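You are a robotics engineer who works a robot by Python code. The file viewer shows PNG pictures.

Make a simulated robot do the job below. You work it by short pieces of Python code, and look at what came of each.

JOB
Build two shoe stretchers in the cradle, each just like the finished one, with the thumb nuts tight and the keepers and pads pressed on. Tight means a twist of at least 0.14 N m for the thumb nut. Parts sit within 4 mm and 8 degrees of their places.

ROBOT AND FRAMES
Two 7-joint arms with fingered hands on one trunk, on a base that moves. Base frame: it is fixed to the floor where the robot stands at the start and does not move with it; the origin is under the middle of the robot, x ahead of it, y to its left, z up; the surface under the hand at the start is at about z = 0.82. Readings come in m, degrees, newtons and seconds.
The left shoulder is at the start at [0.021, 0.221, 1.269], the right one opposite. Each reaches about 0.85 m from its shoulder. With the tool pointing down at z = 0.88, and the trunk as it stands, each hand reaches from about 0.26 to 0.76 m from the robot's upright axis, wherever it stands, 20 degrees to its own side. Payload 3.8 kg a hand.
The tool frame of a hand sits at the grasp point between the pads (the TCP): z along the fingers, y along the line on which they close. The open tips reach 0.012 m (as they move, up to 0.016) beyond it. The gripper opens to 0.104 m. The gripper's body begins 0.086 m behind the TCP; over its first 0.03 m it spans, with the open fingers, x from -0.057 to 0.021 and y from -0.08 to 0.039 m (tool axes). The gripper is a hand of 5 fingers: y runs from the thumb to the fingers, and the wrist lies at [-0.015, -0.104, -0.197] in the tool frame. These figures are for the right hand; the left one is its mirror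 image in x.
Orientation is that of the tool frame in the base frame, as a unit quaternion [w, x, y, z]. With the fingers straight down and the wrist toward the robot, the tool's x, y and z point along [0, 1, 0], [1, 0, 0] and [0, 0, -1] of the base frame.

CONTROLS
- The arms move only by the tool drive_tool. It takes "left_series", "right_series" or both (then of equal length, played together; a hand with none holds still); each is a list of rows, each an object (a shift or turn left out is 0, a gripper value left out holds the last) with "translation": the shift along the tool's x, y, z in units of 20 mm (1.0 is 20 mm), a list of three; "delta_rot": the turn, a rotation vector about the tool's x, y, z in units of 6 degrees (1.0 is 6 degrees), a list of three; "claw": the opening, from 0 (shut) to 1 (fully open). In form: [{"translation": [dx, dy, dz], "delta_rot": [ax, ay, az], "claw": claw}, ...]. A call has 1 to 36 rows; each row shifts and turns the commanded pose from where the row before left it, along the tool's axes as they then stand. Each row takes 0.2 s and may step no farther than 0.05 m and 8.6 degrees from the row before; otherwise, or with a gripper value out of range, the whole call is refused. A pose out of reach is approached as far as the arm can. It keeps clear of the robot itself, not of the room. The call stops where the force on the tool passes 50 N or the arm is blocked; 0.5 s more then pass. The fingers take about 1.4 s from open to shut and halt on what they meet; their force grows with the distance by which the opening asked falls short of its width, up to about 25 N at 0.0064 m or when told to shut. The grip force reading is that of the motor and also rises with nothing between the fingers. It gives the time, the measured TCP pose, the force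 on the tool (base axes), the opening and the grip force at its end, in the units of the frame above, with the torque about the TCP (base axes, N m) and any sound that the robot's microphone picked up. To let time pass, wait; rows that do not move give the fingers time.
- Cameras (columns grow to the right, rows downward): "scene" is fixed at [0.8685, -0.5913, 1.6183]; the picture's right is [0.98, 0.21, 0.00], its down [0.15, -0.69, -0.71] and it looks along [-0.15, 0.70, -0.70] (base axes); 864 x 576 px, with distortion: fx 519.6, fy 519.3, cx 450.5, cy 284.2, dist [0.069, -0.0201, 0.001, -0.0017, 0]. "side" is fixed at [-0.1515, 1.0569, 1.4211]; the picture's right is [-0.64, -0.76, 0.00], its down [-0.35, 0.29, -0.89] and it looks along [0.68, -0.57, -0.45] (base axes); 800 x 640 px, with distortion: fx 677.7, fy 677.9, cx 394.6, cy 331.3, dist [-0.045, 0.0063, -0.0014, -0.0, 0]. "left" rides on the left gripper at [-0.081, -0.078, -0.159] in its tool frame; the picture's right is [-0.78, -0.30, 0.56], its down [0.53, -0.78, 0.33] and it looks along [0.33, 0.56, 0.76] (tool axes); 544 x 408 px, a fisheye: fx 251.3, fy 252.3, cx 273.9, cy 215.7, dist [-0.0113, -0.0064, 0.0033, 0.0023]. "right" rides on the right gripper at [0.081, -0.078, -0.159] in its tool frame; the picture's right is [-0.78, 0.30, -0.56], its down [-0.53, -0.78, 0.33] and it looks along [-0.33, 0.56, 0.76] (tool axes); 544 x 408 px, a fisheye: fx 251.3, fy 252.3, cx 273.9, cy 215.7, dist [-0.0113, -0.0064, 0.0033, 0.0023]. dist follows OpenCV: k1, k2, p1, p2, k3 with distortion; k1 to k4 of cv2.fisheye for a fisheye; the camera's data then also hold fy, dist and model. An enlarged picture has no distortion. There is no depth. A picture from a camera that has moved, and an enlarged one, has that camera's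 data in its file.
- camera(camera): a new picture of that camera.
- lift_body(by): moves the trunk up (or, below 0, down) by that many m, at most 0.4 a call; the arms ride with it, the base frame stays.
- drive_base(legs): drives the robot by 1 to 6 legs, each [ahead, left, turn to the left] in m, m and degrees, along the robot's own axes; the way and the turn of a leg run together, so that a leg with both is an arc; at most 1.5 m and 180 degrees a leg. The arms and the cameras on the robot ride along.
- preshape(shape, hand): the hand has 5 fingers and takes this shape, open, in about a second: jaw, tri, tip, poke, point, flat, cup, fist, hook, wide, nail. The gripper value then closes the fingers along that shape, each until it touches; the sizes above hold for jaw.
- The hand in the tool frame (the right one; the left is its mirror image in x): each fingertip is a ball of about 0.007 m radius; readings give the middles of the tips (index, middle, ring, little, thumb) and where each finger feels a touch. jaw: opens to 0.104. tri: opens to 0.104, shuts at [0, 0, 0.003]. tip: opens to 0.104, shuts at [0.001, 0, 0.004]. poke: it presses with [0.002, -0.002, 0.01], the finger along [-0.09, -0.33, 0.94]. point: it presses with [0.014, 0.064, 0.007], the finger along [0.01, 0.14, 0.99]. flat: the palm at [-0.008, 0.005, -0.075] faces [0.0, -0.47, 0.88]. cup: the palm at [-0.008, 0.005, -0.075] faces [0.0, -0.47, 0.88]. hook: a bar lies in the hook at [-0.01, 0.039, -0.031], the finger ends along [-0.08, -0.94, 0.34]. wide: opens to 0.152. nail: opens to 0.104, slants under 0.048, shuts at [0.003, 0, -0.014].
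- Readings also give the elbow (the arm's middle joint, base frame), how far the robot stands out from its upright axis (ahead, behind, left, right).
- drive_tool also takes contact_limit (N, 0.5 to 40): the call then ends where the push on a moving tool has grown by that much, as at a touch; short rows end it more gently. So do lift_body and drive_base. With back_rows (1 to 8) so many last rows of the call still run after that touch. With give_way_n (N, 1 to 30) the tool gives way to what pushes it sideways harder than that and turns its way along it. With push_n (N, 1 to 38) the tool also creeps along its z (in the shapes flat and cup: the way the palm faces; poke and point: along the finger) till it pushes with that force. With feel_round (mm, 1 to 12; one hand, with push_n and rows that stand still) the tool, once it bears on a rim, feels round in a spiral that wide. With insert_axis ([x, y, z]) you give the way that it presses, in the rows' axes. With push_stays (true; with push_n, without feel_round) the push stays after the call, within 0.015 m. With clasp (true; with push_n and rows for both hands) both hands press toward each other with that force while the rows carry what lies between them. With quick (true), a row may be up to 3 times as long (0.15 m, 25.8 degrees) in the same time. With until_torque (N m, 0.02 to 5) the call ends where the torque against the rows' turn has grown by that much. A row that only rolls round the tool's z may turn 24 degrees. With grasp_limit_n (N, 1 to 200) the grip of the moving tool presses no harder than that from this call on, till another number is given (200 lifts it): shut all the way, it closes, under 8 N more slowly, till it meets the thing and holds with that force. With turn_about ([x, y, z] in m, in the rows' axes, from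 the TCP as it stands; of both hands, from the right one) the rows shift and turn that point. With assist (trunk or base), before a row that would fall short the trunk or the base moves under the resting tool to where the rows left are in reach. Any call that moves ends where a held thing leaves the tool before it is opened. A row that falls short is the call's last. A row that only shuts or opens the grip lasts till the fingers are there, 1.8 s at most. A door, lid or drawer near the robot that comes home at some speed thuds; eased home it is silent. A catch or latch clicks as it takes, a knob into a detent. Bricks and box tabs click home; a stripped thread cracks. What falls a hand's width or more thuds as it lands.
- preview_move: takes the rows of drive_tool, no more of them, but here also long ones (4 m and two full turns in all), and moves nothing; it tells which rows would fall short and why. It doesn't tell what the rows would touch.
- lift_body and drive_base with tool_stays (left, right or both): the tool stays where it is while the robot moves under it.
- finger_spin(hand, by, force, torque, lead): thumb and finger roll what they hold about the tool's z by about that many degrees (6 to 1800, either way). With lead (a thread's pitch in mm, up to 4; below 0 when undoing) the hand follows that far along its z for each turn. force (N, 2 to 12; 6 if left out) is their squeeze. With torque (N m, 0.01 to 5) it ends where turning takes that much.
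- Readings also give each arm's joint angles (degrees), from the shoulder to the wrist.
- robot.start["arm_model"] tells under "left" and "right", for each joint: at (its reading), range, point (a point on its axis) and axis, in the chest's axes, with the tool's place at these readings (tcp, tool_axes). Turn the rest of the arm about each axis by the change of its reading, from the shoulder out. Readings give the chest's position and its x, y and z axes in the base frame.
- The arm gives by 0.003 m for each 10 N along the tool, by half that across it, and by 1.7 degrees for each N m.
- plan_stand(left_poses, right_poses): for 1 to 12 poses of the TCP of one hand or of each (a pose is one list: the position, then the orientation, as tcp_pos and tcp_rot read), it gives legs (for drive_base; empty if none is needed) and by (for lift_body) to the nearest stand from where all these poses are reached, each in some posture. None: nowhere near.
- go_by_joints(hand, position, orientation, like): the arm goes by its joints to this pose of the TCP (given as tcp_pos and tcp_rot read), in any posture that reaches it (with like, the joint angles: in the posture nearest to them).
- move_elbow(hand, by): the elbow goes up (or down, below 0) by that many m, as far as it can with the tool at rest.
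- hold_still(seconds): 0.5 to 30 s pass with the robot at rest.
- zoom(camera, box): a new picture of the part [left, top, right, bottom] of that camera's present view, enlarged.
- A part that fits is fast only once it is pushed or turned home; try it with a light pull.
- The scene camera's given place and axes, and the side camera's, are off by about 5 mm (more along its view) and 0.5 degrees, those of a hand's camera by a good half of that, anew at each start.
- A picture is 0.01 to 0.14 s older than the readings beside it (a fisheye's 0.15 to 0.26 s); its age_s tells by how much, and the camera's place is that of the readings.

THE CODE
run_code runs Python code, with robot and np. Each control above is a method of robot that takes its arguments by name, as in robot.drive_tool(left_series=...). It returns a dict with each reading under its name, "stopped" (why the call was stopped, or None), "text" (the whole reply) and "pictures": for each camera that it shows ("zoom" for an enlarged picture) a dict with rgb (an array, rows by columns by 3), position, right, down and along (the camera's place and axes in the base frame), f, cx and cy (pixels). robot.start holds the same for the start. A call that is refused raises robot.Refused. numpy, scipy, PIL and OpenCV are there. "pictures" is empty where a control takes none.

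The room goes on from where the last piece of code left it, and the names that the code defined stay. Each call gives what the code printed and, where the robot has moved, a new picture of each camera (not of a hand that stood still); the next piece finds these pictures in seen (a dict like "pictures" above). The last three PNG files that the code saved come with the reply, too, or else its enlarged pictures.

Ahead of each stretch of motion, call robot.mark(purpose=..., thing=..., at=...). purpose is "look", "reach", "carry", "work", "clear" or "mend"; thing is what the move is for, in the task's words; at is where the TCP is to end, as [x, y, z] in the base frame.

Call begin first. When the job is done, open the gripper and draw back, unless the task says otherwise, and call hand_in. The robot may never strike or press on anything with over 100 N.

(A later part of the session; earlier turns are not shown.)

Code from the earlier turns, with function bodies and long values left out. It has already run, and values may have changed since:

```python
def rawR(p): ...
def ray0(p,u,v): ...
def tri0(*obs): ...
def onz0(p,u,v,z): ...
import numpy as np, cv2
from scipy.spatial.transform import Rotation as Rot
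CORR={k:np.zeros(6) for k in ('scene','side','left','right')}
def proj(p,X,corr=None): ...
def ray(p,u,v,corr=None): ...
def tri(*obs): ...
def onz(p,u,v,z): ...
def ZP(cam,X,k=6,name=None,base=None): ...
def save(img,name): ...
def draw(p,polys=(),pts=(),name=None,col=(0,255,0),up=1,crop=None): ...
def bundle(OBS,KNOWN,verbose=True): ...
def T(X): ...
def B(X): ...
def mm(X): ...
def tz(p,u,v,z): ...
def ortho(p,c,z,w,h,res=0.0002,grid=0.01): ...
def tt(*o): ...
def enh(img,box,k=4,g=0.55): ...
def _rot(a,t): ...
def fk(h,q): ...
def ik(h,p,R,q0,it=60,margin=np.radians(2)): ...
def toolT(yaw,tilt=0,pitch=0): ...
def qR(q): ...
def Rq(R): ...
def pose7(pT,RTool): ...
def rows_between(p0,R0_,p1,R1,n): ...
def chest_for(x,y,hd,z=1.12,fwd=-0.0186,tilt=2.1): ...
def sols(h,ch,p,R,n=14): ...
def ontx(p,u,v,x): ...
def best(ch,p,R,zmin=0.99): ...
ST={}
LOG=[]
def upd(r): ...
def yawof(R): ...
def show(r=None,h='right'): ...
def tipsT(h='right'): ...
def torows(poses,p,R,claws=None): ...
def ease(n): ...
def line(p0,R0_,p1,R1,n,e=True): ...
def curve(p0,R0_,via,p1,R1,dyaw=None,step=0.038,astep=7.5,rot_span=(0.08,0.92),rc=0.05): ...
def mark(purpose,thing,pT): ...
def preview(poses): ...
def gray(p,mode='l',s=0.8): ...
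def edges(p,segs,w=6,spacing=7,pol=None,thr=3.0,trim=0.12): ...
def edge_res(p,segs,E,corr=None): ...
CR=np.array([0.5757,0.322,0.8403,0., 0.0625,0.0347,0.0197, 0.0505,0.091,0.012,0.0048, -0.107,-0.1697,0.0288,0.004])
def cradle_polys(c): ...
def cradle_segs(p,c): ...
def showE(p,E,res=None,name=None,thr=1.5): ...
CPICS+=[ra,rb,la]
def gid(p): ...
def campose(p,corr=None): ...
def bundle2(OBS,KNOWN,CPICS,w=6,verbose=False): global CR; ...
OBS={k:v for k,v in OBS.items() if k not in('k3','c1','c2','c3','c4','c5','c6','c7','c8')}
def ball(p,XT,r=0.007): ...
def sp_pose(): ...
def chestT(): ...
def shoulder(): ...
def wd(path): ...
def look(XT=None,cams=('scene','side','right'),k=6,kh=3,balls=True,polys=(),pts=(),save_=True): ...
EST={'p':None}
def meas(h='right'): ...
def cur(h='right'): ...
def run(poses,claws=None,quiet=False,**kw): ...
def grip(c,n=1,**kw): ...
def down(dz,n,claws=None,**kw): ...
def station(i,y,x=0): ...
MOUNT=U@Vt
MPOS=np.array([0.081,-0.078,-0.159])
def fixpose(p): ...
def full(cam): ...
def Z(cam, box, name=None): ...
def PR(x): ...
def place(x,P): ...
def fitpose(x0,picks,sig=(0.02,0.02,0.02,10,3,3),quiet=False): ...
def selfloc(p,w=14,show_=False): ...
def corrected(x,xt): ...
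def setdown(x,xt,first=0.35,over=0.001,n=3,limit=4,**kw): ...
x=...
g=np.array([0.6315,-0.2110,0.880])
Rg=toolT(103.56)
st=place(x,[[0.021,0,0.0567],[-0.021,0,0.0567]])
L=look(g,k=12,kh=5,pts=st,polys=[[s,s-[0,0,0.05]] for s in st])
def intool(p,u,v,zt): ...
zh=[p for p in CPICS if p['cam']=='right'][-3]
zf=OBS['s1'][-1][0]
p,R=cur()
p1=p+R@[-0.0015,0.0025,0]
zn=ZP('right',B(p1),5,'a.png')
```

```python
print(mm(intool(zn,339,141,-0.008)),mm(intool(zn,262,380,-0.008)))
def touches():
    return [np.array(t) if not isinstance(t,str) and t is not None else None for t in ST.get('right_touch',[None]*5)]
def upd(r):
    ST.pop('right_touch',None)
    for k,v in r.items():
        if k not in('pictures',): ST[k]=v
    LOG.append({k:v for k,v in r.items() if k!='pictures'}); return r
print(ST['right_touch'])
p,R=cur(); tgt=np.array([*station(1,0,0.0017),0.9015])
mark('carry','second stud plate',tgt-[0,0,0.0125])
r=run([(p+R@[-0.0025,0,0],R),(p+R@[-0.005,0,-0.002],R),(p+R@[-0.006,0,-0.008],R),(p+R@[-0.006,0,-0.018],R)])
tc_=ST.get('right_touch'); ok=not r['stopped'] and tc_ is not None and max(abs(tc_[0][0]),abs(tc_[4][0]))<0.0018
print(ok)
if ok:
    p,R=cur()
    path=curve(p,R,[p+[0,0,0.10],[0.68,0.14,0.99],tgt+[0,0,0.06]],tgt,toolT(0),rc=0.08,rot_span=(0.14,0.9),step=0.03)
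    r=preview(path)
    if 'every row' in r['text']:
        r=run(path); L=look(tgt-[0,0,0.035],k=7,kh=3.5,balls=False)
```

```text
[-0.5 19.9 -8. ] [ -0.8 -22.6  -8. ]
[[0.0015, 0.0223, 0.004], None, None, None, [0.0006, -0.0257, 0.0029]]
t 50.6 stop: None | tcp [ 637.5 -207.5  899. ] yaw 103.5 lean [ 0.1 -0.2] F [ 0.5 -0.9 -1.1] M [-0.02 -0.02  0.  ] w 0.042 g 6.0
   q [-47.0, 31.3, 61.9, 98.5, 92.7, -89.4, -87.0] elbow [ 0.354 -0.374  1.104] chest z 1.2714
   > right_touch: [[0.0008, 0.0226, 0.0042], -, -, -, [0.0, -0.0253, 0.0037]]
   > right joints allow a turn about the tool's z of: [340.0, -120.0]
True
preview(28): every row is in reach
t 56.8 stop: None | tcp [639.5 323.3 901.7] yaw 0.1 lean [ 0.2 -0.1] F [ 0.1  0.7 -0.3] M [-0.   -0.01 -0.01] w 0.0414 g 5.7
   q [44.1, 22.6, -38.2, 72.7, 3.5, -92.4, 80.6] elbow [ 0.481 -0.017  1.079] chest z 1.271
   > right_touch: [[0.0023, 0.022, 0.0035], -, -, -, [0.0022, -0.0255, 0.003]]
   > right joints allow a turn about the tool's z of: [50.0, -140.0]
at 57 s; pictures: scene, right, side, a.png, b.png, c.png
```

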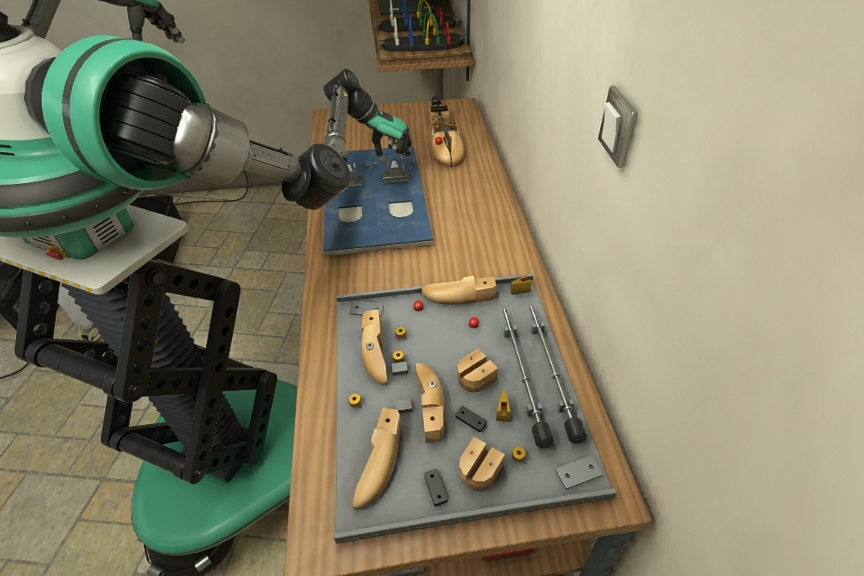

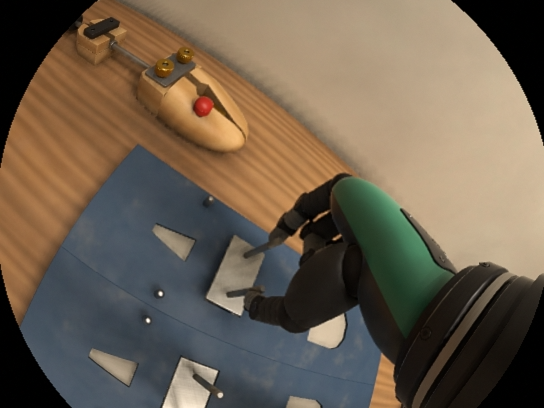

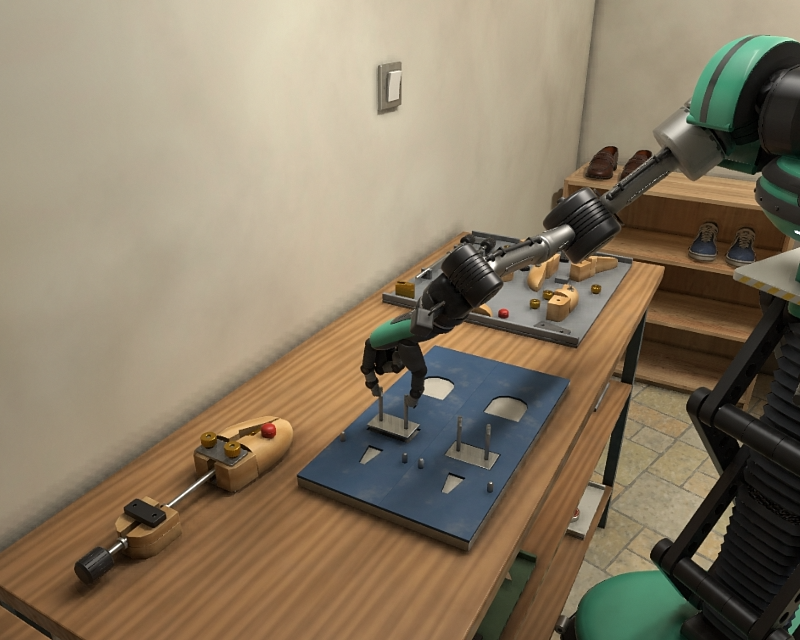

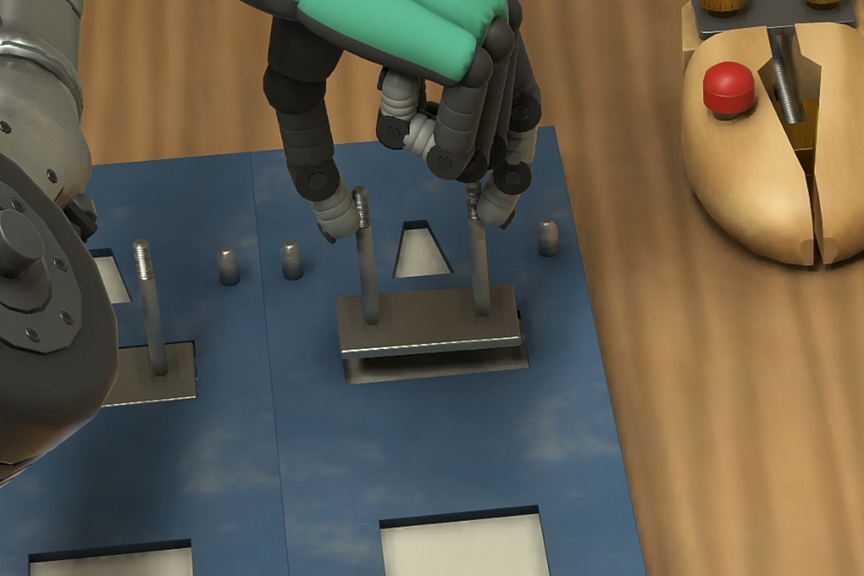

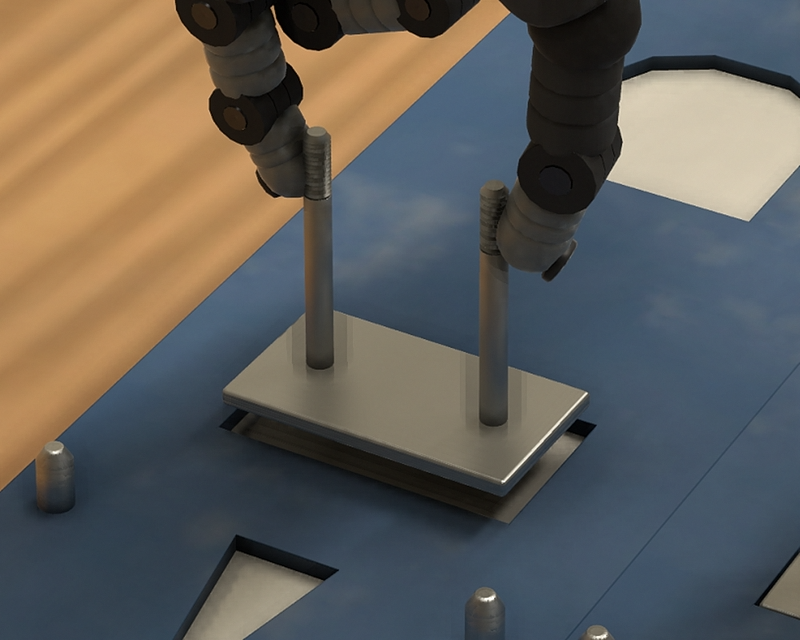

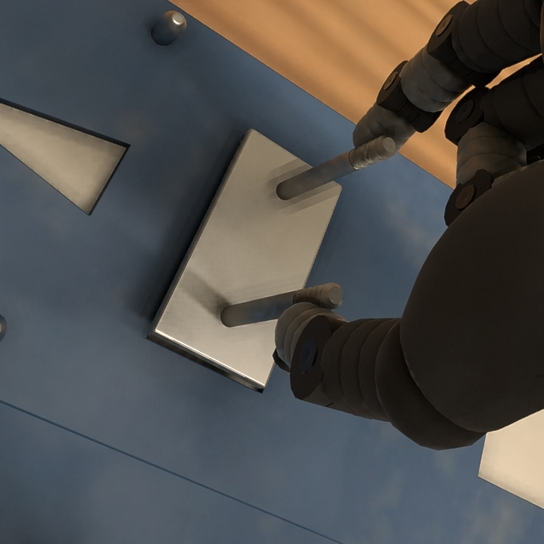

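```python
a,b=0.0338,0.0188
x=fitpose([0.638,0.322,0.853,0,0,0],[(L['scene'],[-a,b,0],336,297),(L['scene'],[a,b,0],514,284),(L['scene'],[a,-b,0],521,336),(L['scene'],[-a,-b,0],341,351),
 (L['side'],[-a,b,0],502,483),(L['side'],[a,b,0],222,392),(L['side'],[-a,-b,0],590,392),(L['side'],[0.021,0,0.0567],317,132),(L['side'],[-0.021,0,0.0567],494,187)])
ZF=CR[2]-CR[14]; x[4:]=0
xt=np.array([*station(1,-0.0004),ZF+0.0037,0,0,0]); print(mm(xt[:3]-x[:3]))
p,R=cur(); p1,R1=corrected(x,xt); pm=p1+[0,0,0.006]
r=run([(pm,R1),(p1-[0,0,0.0005],R1)],grasp_limit_n=3.5)
L=look([*station(1,0),0.86],k=7,kh=3.5,balls=False)
```

```text
pose [636.9 325.7 851.4] [-0.9   0.25  0.45] res [-0.2 -0.4 -2.  -0.6 -0.7  2.  -0.2  0.8  0.6  0.2 -0.8 -2.4 -0.7 -0.2 -0.8  1.5 -0.1 -0.1]
[  1.2  -3.5 -11.4]
t 57.6 stop: None | tcp [640.6 319.8 890.7] yaw 1.0 lean [ 0.2 -0.1] F [0.4 0.6 1.6] M [ 0.   -0.04 -0.02] w 0.0434 g 4.0
   q [42.9, 23.2, -38.2, 72.8, 3.4, -90.7, 80.4] elbow [ 0.481 -0.022  1.075] chest z 1.271
   > right_touch: [[0.0021, 0.022, 0.0042], -, -, -, [0.001, -0.0253, 0.0024]]
   > right joints allow a turn about the tool's z of: [50.0, -140.0]
at 58 s; pictures: scene, right, side, a.png, b.png, c.png
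```

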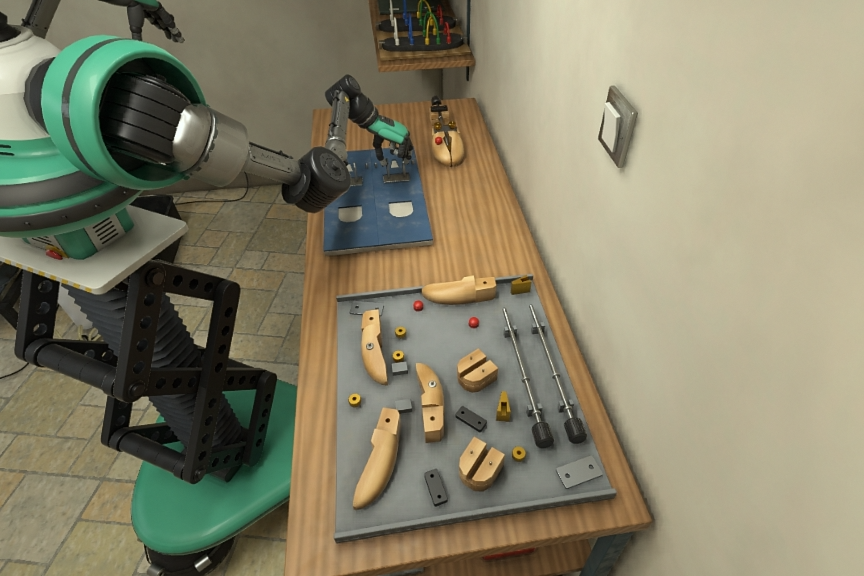

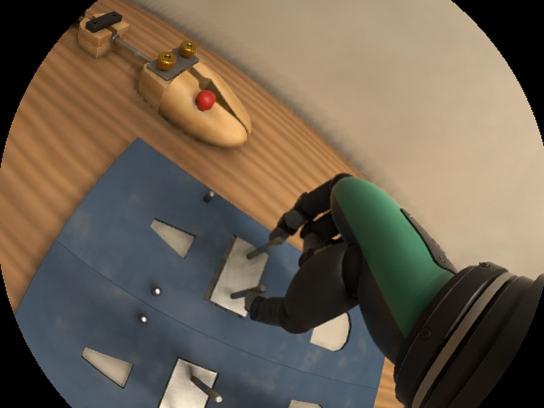

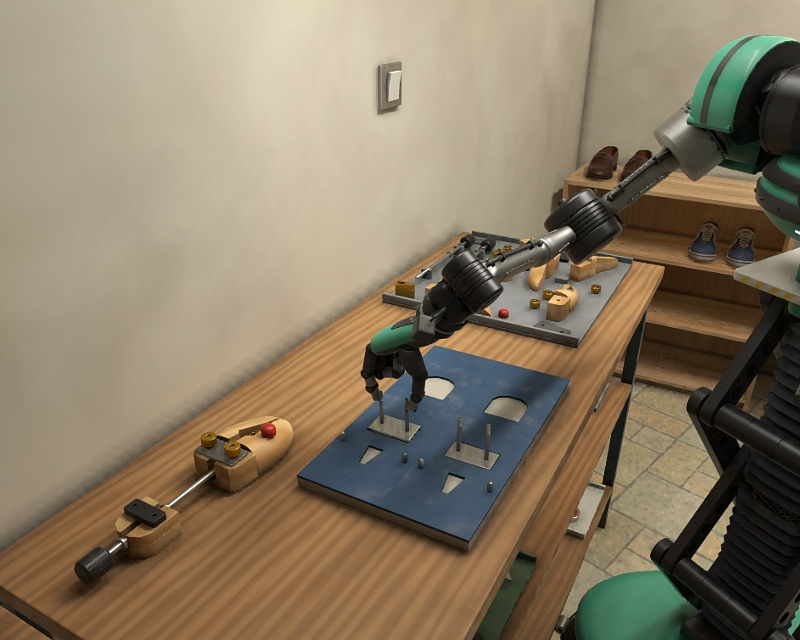

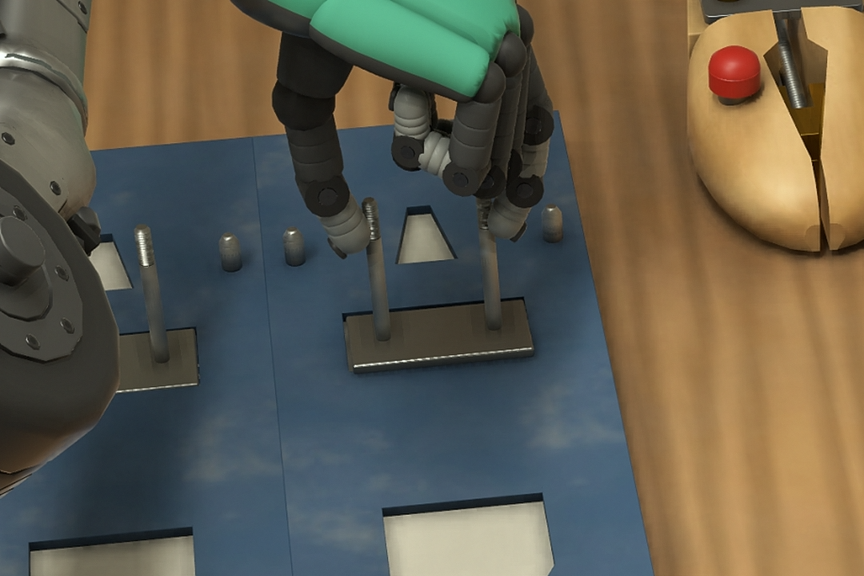

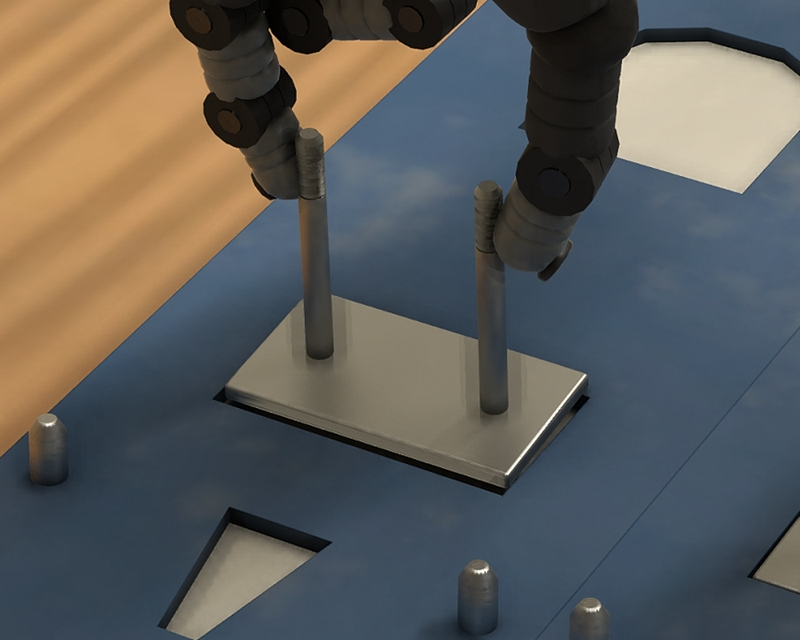

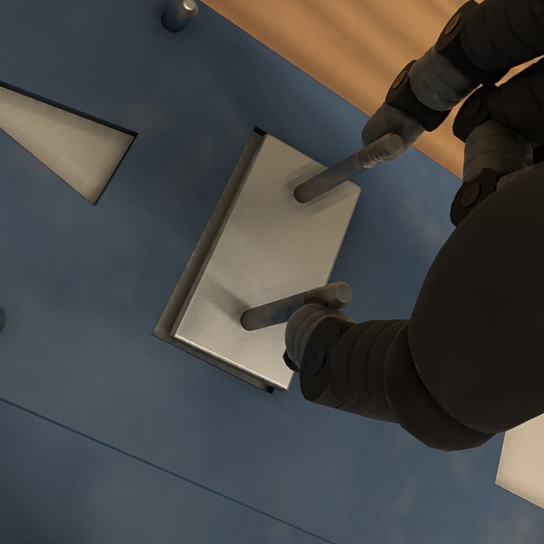

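```python
x=fitpose([0.638,0.322,0.843,0,0,0],[(L['scene'],[-a,b,0],345,317),(L['scene'],[a,b,0],524,302),(L['scene'],[a,-b,0],533,346),(L['scene'],[-a,-b,0],352,366),
 (L['side'],[-a,b,0],507,475),(L['side'],[a,b,0],226,386),(L['side'],[-a,-b,0],587,374),(L['side'],[0.021,0,0.0567],310,133),(L['side'],[-0.021,0,0.0567],488,186)])
dy=station(1,0)[1]-x[1]; dx=station(1,0)[0]-x[0]; print(dx,dy)
p,R=cur()
r=run([(p+[dx/2,dy*0.5,0],R),(p+[dx,dy+0.0005,0],R),(p+[dx,dy+0.0008,-0.0005],R)],contact_limit=4)
L=look([*station(1,0),0.86],k=7,kh=3.5,balls=False)
```

```text
pose [638.7 319.  842.6] [ 0.48 -3.55  0.21] res [ 0.7 -0.9 -1.5 -2.4 -0.1  3.2  0.6  0.3  0.1  0.  -1.6 -1.5  1.7 -0.7 -0.6  1.5  0.2  0.5]
-0.0005058307960357222 0.0035909203118462685
t 58.7 stop: None | tcp [640.2 324.1 889.7] yaw 1.0 lean [ 0.2 -0.1] F [-0.6 -0.1 -0.1] M [ 0.03 -0.   -0.01] w 0.0261 g 3.3
   q [43.6, 22.5, -38.4, 71.4, 3.2, -90.3, 80.3] elbow [ 0.479 -0.019  1.077] chest z 1.271
   > right joints allow a turn about the tool's z of: [50.0, -130.0]
at 59 s; pictures: scene, right, side, a.png, b.png, c.png
```

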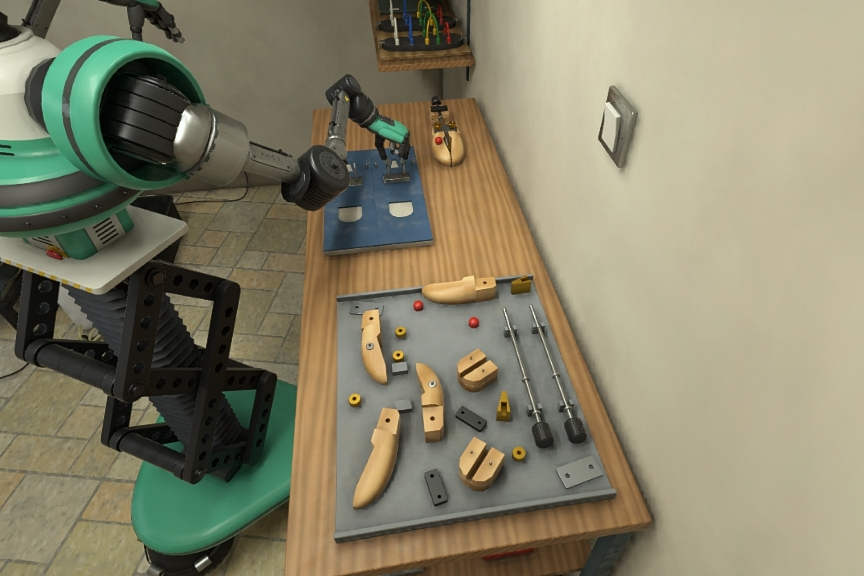

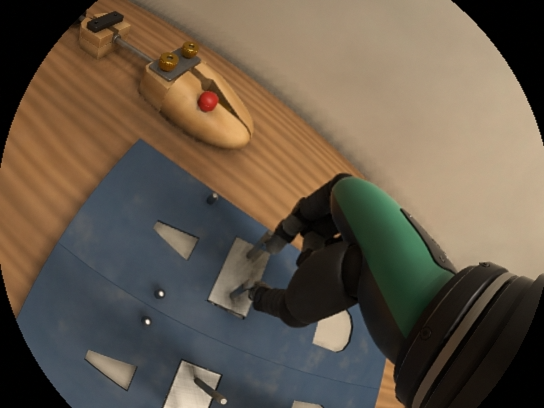

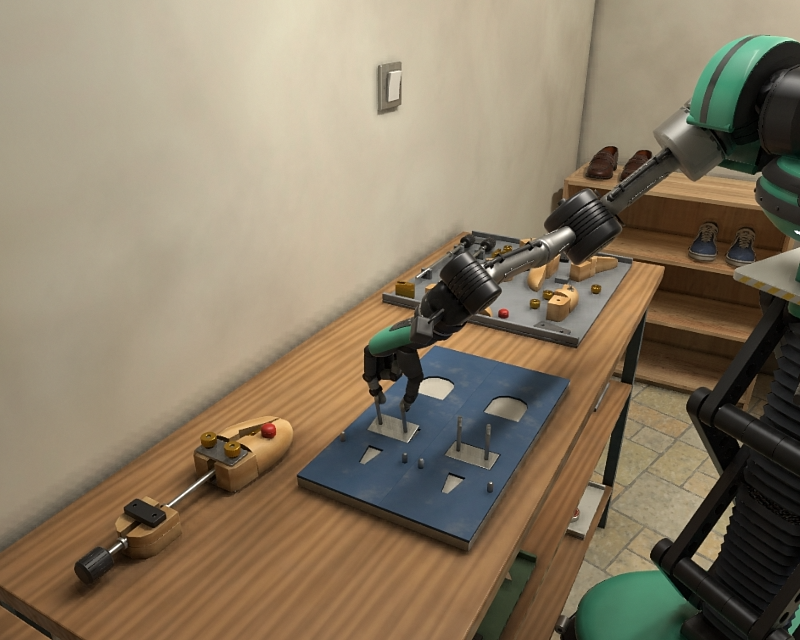

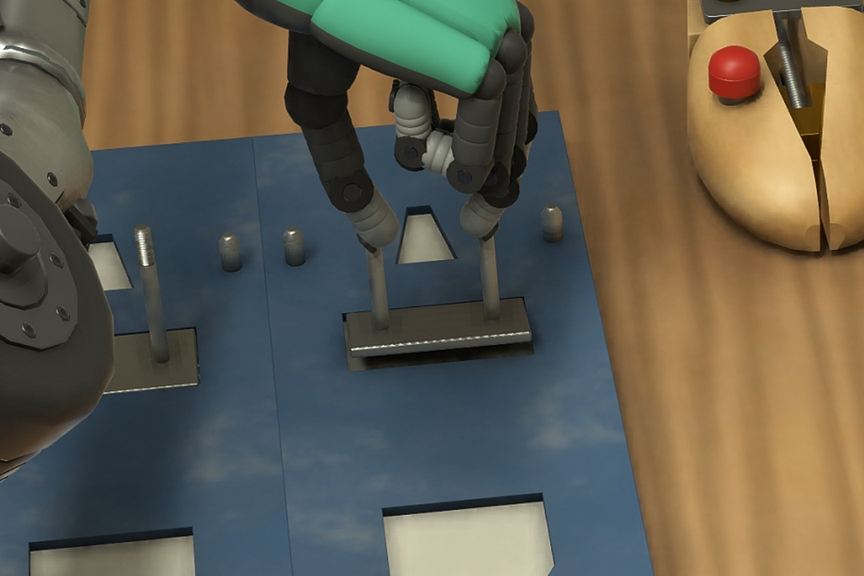

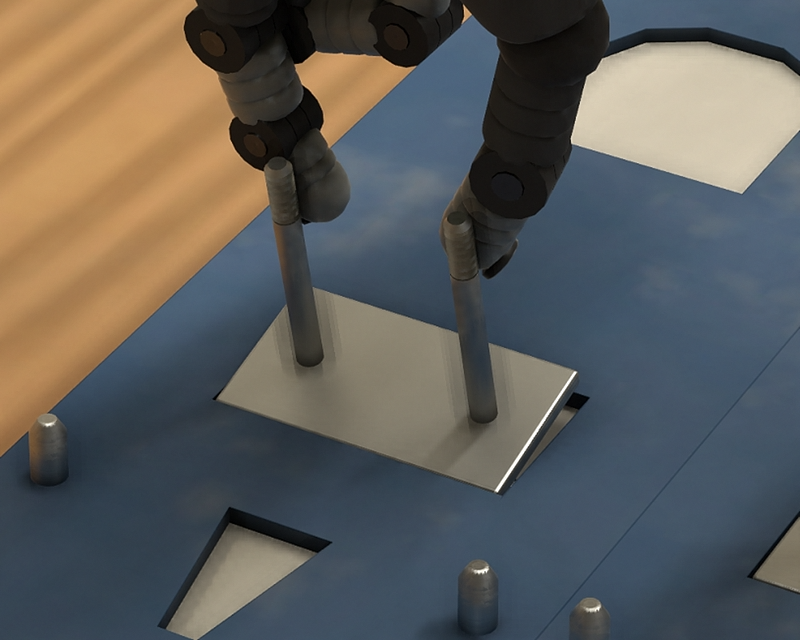

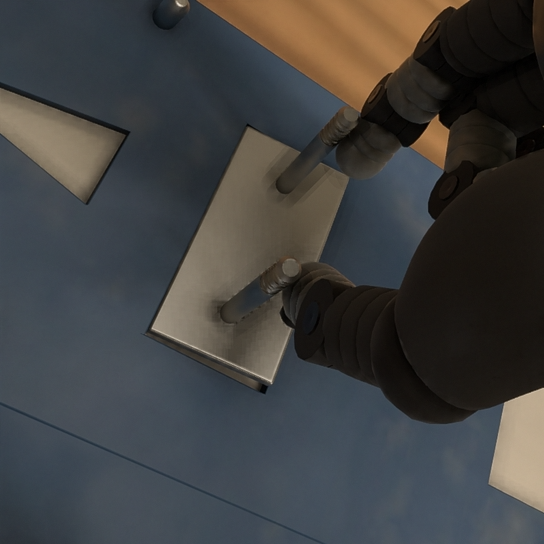

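```python
L=look([*station(1,0),0.86],k=7,kh=3.5,balls=False)
```

```text
at 59 s; pictures: a.png, b.png, c.png
```

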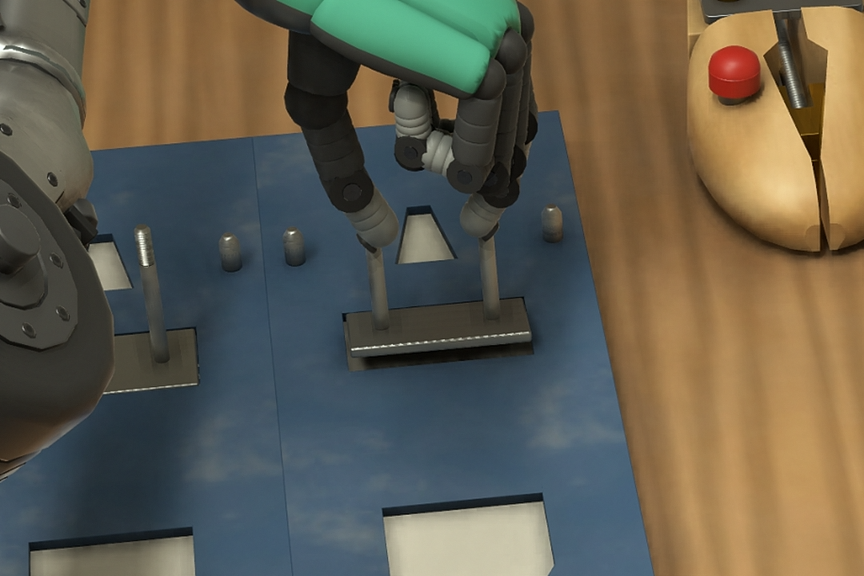

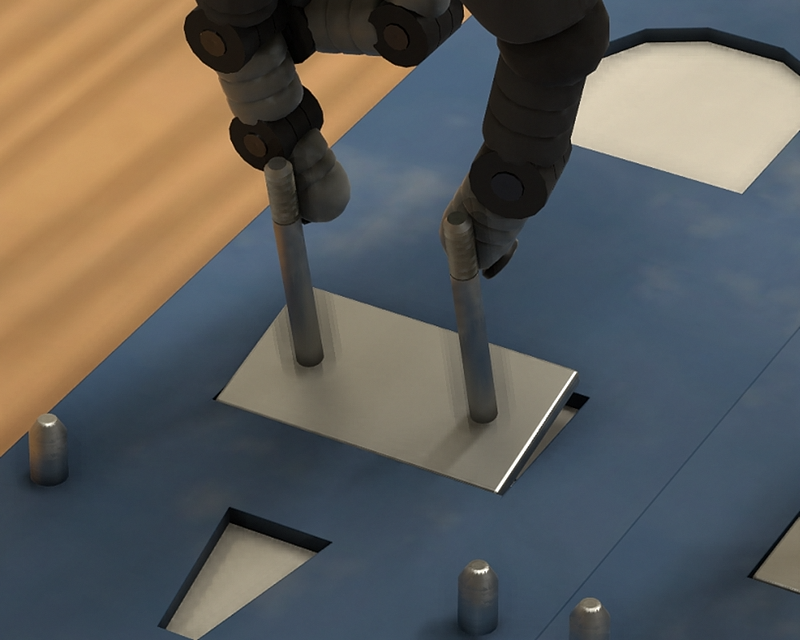

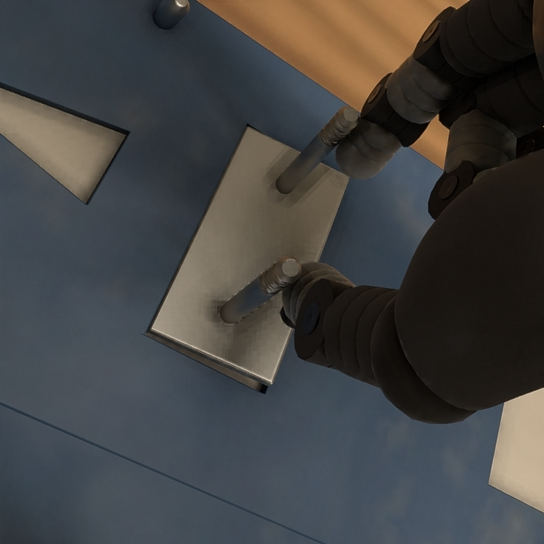

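```python
p,R=cur(); mark('clear','second stud plate',p+[0,-0.02,0.04])
r=run([(p+[0,-0.004,0],R),(p+[0,-0.008,0],R),(p+[0,-0.013,0],R),(p+[0,-0.018,0.004],R),(p+[0,-0.022,0.018],R),(p+[0,-0.028,0.04],R)],claws=[0.27]*6,grasp_limit_n=200)
L=look([*station(1,0),0.86],k=7,kh=3.5,balls=False)
```

```text
t 60.3 stop: None | tcp [640.8 295.8 930.3] yaw 1.0 lean [0.2 0. ] F [0.4 0.9 0.1] M [ 0.01  0.01 -0.01] w 0.0292 g 0.1
   q [41.6, 28.4, -36.4, 83.2, 6.4, -97.2, 79.1] elbow [ 0.5   -0.044  1.081] chest z 1.2713
   > right joints allow a turn about the tool's z of: [70.0, -150.0]
at 60 s; pictures: scene, right, side, a.png, b.png, c.png
```

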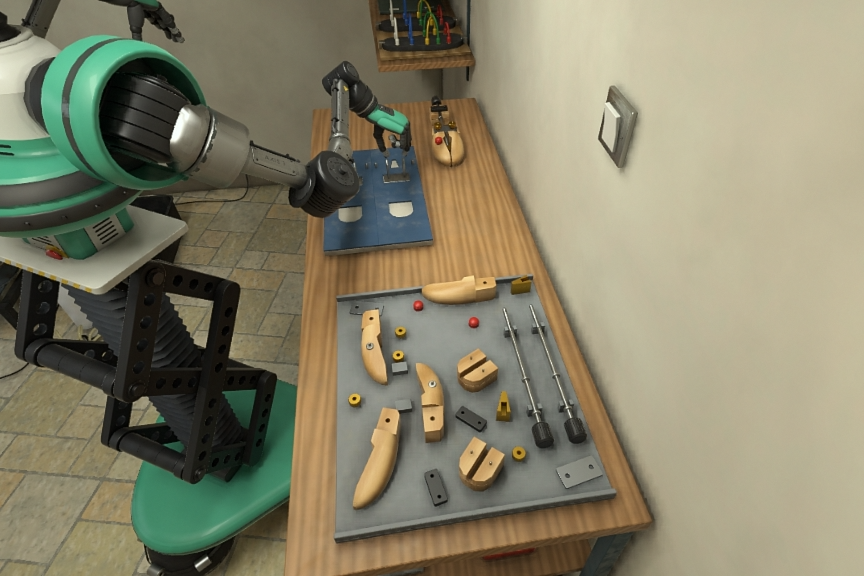

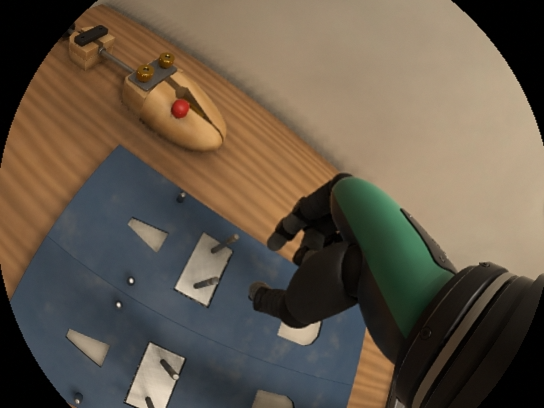

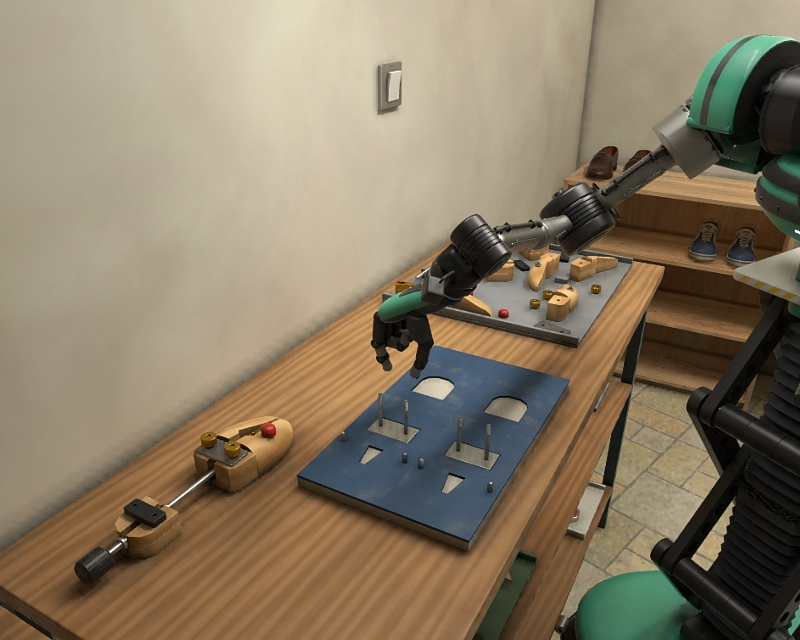

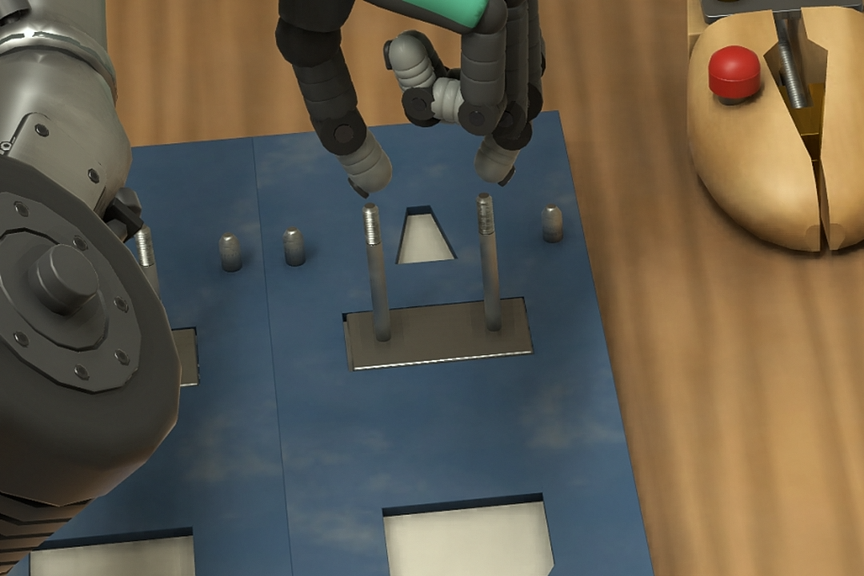

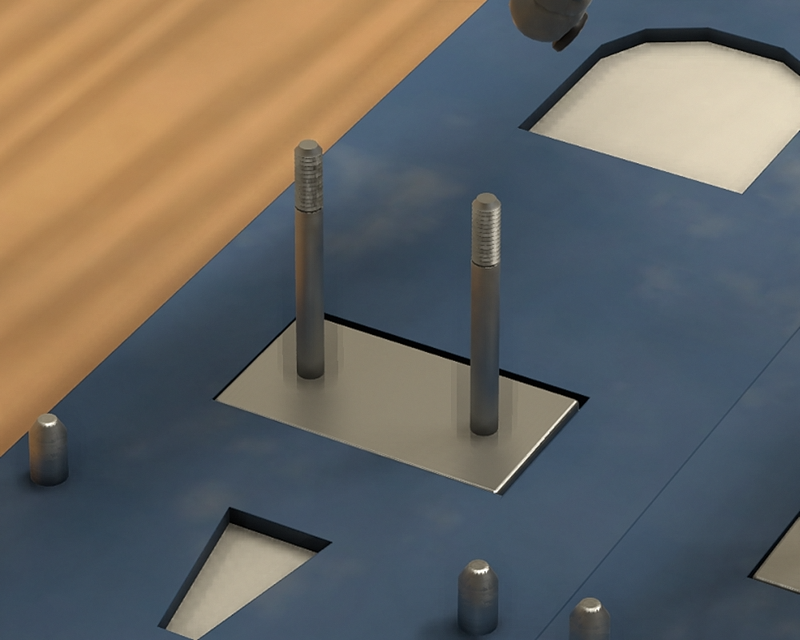

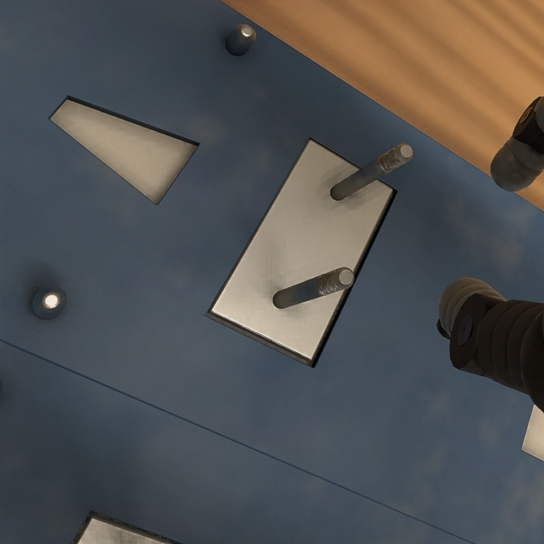

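```python
def segs_of(x,polys):
    out=[]
    for P in polys:
        Q=place(x,P); out+=[(Q[i],Q[i+1]) for i in range(len(Q)-1)]
    return out
WP=np.array([[-0.0112,0,0],[-0.004,0.0392,0],[0.004,0.0392,0],[0.0112,0,0],[0.0047,0,0],[0.0047,0.0185,0],[-0.0047,0.0185,0],[-0.0047,0,0],[-0.0112,0,0]])
w2p=ZP('scene',B([0.758,-0.41,0.85]),10); w1p=ZP('scene',B([0.86,-0.13,0.85]),10)
xw2=np.array([0.7552,-0.4255,0.8604,-13.9,0,0]); xw1=np.array([0.8793,-0.1253,0.8604,102.5,0,0])
draw(w2p,[B(place(xw2,WP))],name='a.png'); draw(w1p,[B(place(xw1,WP))],name='b.png')
z=ZP('side',B([0.575,0.322,0.87]),5,'c.png'); stp=z
```

```text
at 60 s; pictures: a.png, b.png, c.png
```

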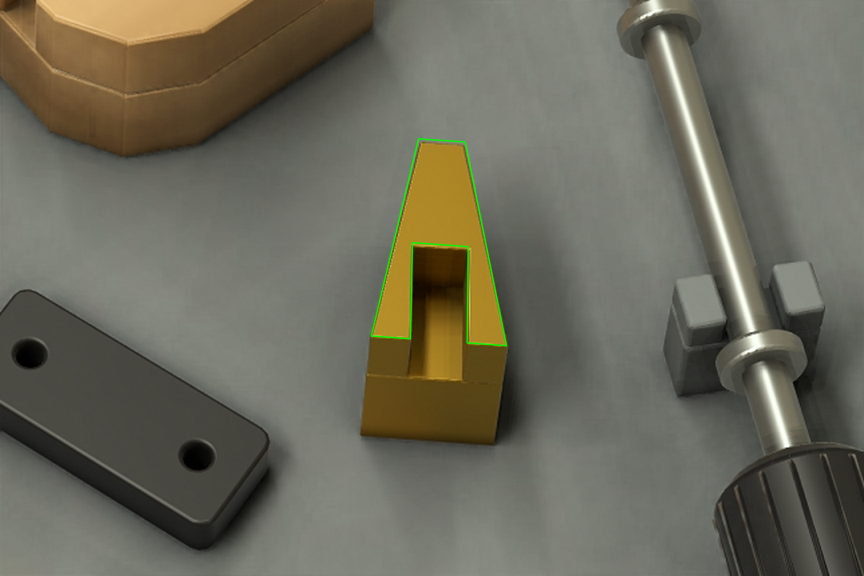

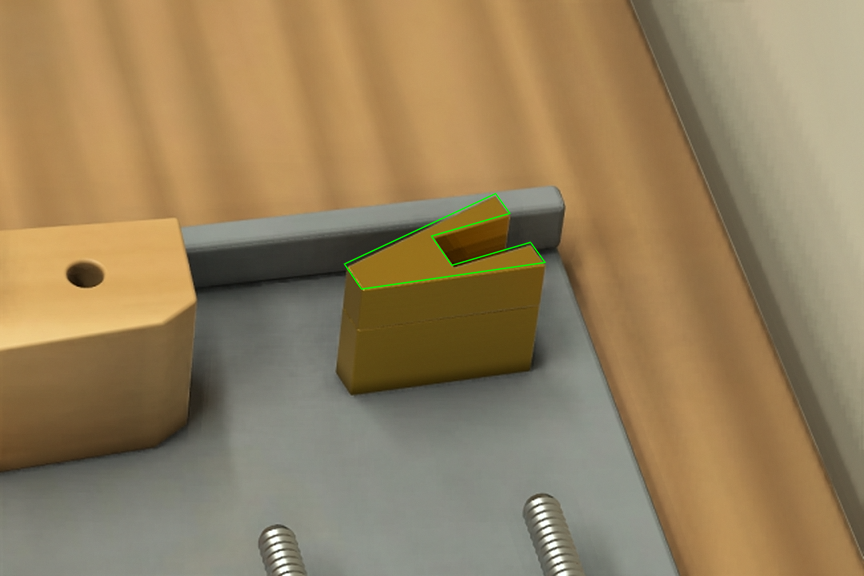

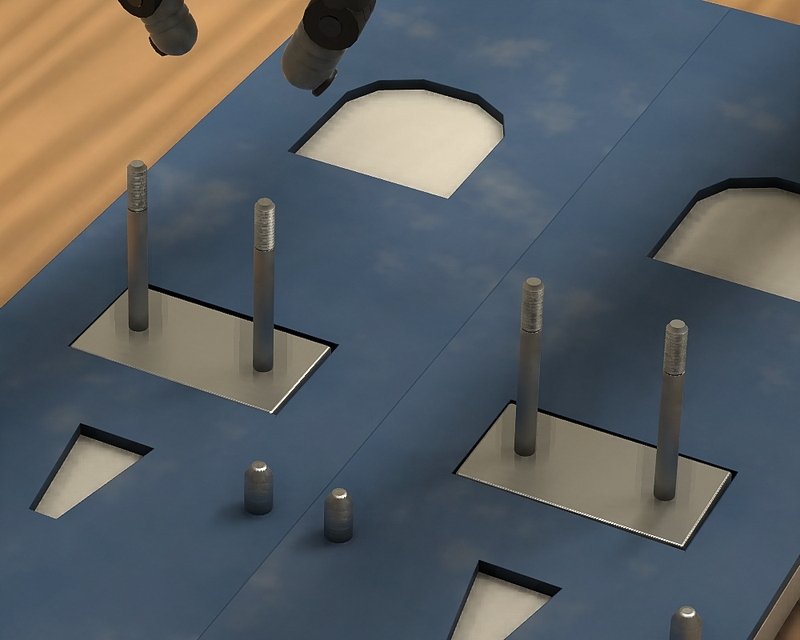

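```python
xw2[:2]+=[0.0,-0.0003]
g=place(xw2,[0,0.0175,0]); g[2]=0.8535; Rg=toolT(xw2[3])
mark('reach','first wedge',g)
r=upd(robot.preshape(shape='tri',hand='right'))
p,R=cur(); hov=g+[0,0,0.025+0.09]
path=curve(p,R,[[0.72,0.05,0.975],[0.76,-0.25,0.985]],hov,Rg,rc=0.15); print(wd(path))
r=preview(path)
if 'every row' in r['text']:
    r=run(path,claws=np.linspace(1,0.36,len(path)))
    print(ST['chest position'],ST['chest axes'])
```

```text
[0.49 0.48 0.47 0.45 0.44 0.43 0.41 0.4  0.38 0.37 0.37 0.36 0.36 0.35 0.36 0.36 0.37 0.38 0.39 0.4  0.41 0.43 0.44 0.45 0.46]
preview(25): every row is in reach
t 67.3 stop: None | tcp [ 758.4 -409.1  967.5] yaw -13.8 lean [0.2 0.2] F [ 0.5 -0.1 -0.4] M [ 0.01 -0.01  0.  ] w 0.0361 g 0.1
   q [-49.1, 26.8, 80.3, 96.8, 47.3, -66.6, 15.8] elbow [ 0.327 -0.387  1.112] chest z 1.2702
   > right joints allow a turn about the tool's z of: [90.0, -100.0]
[0.1004, -0.0217, 1.2702] [[0.1845, 0.9822, -0.0366], [-0.9828, 0.1846, 0.0001], [0.0069, 0.0359, 0.9993]]
at 67 s; pictures: scene, right, side
```

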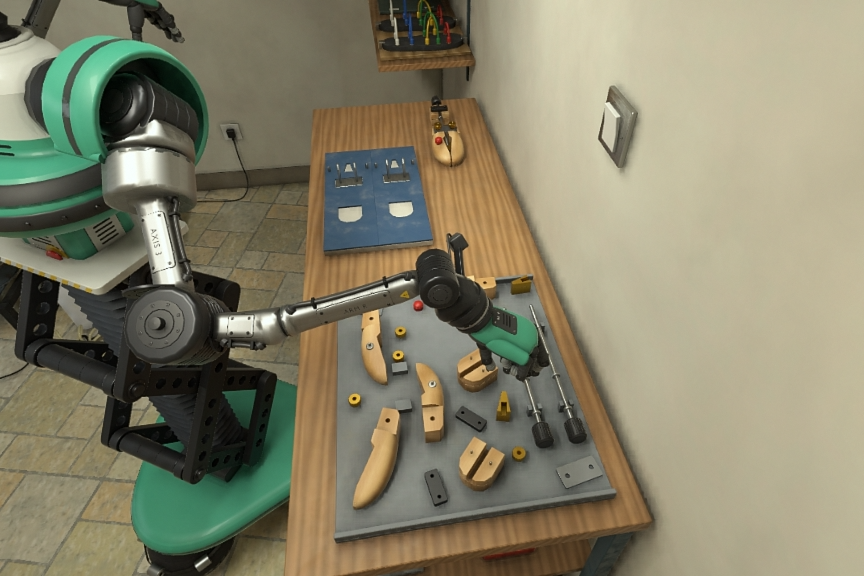

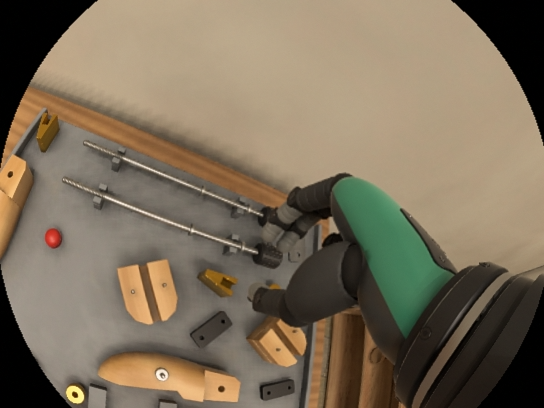

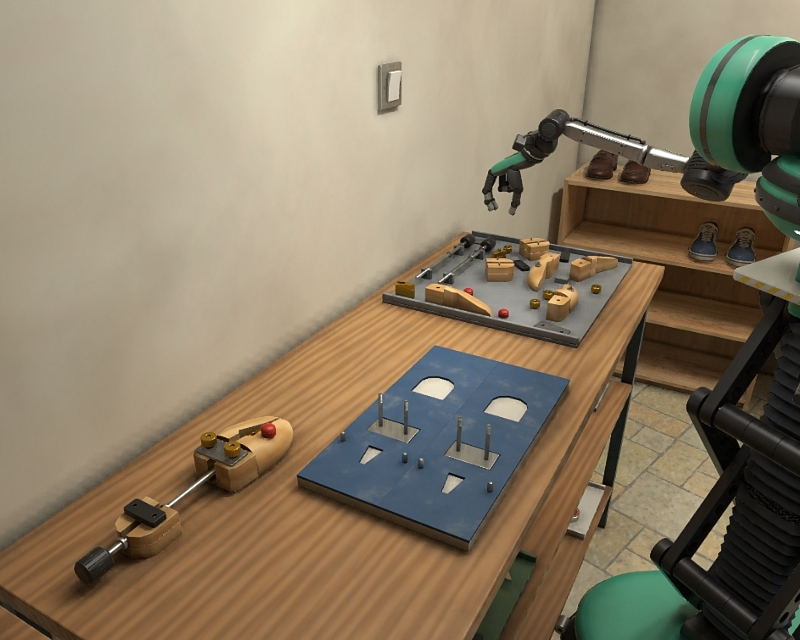

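```python
stq=ZP('scene',B([0.575,0.322,0.87]),10,'c.png')
r=upd(robot.lift_body(by=-0.09)); EST['p']=None; show(r); print(ST['chest position'],ST['chest axes'],shoulder(),ST['left_tcp_pos'])
L=look(g,cams=('scene','right'),k=8,kh=3.5,polys=[place(xw2,WP)])
```

```text
t 69.0 stop: None | tcp [ 760.  -408.2  875.2] yaw -13.8 lean [0.2 0.3] F [-0.5 -0.2  0.5] M [ 0.04 -0.01  0.01] w 0.0361 g 0.0
   q [-36.6, 24.5, 85.4, 96.2, 43.5, -72.1, 7.4] elbow [ 0.345 -0.343  0.986] chest z 1.1796
[0.104, -0.0008, 1.1796] [[0.1834, 0.9768, -0.1109], [-0.9828, 0.1846, 0.0001], [0.0206, 0.1089, 0.9938]] [ 0.3058 -0.1206  1.1754] [-0.0378, 0.4815, 1.0566]
at 69 s; pictures: scene, right, left, side, c.png, a.png, b.png
```

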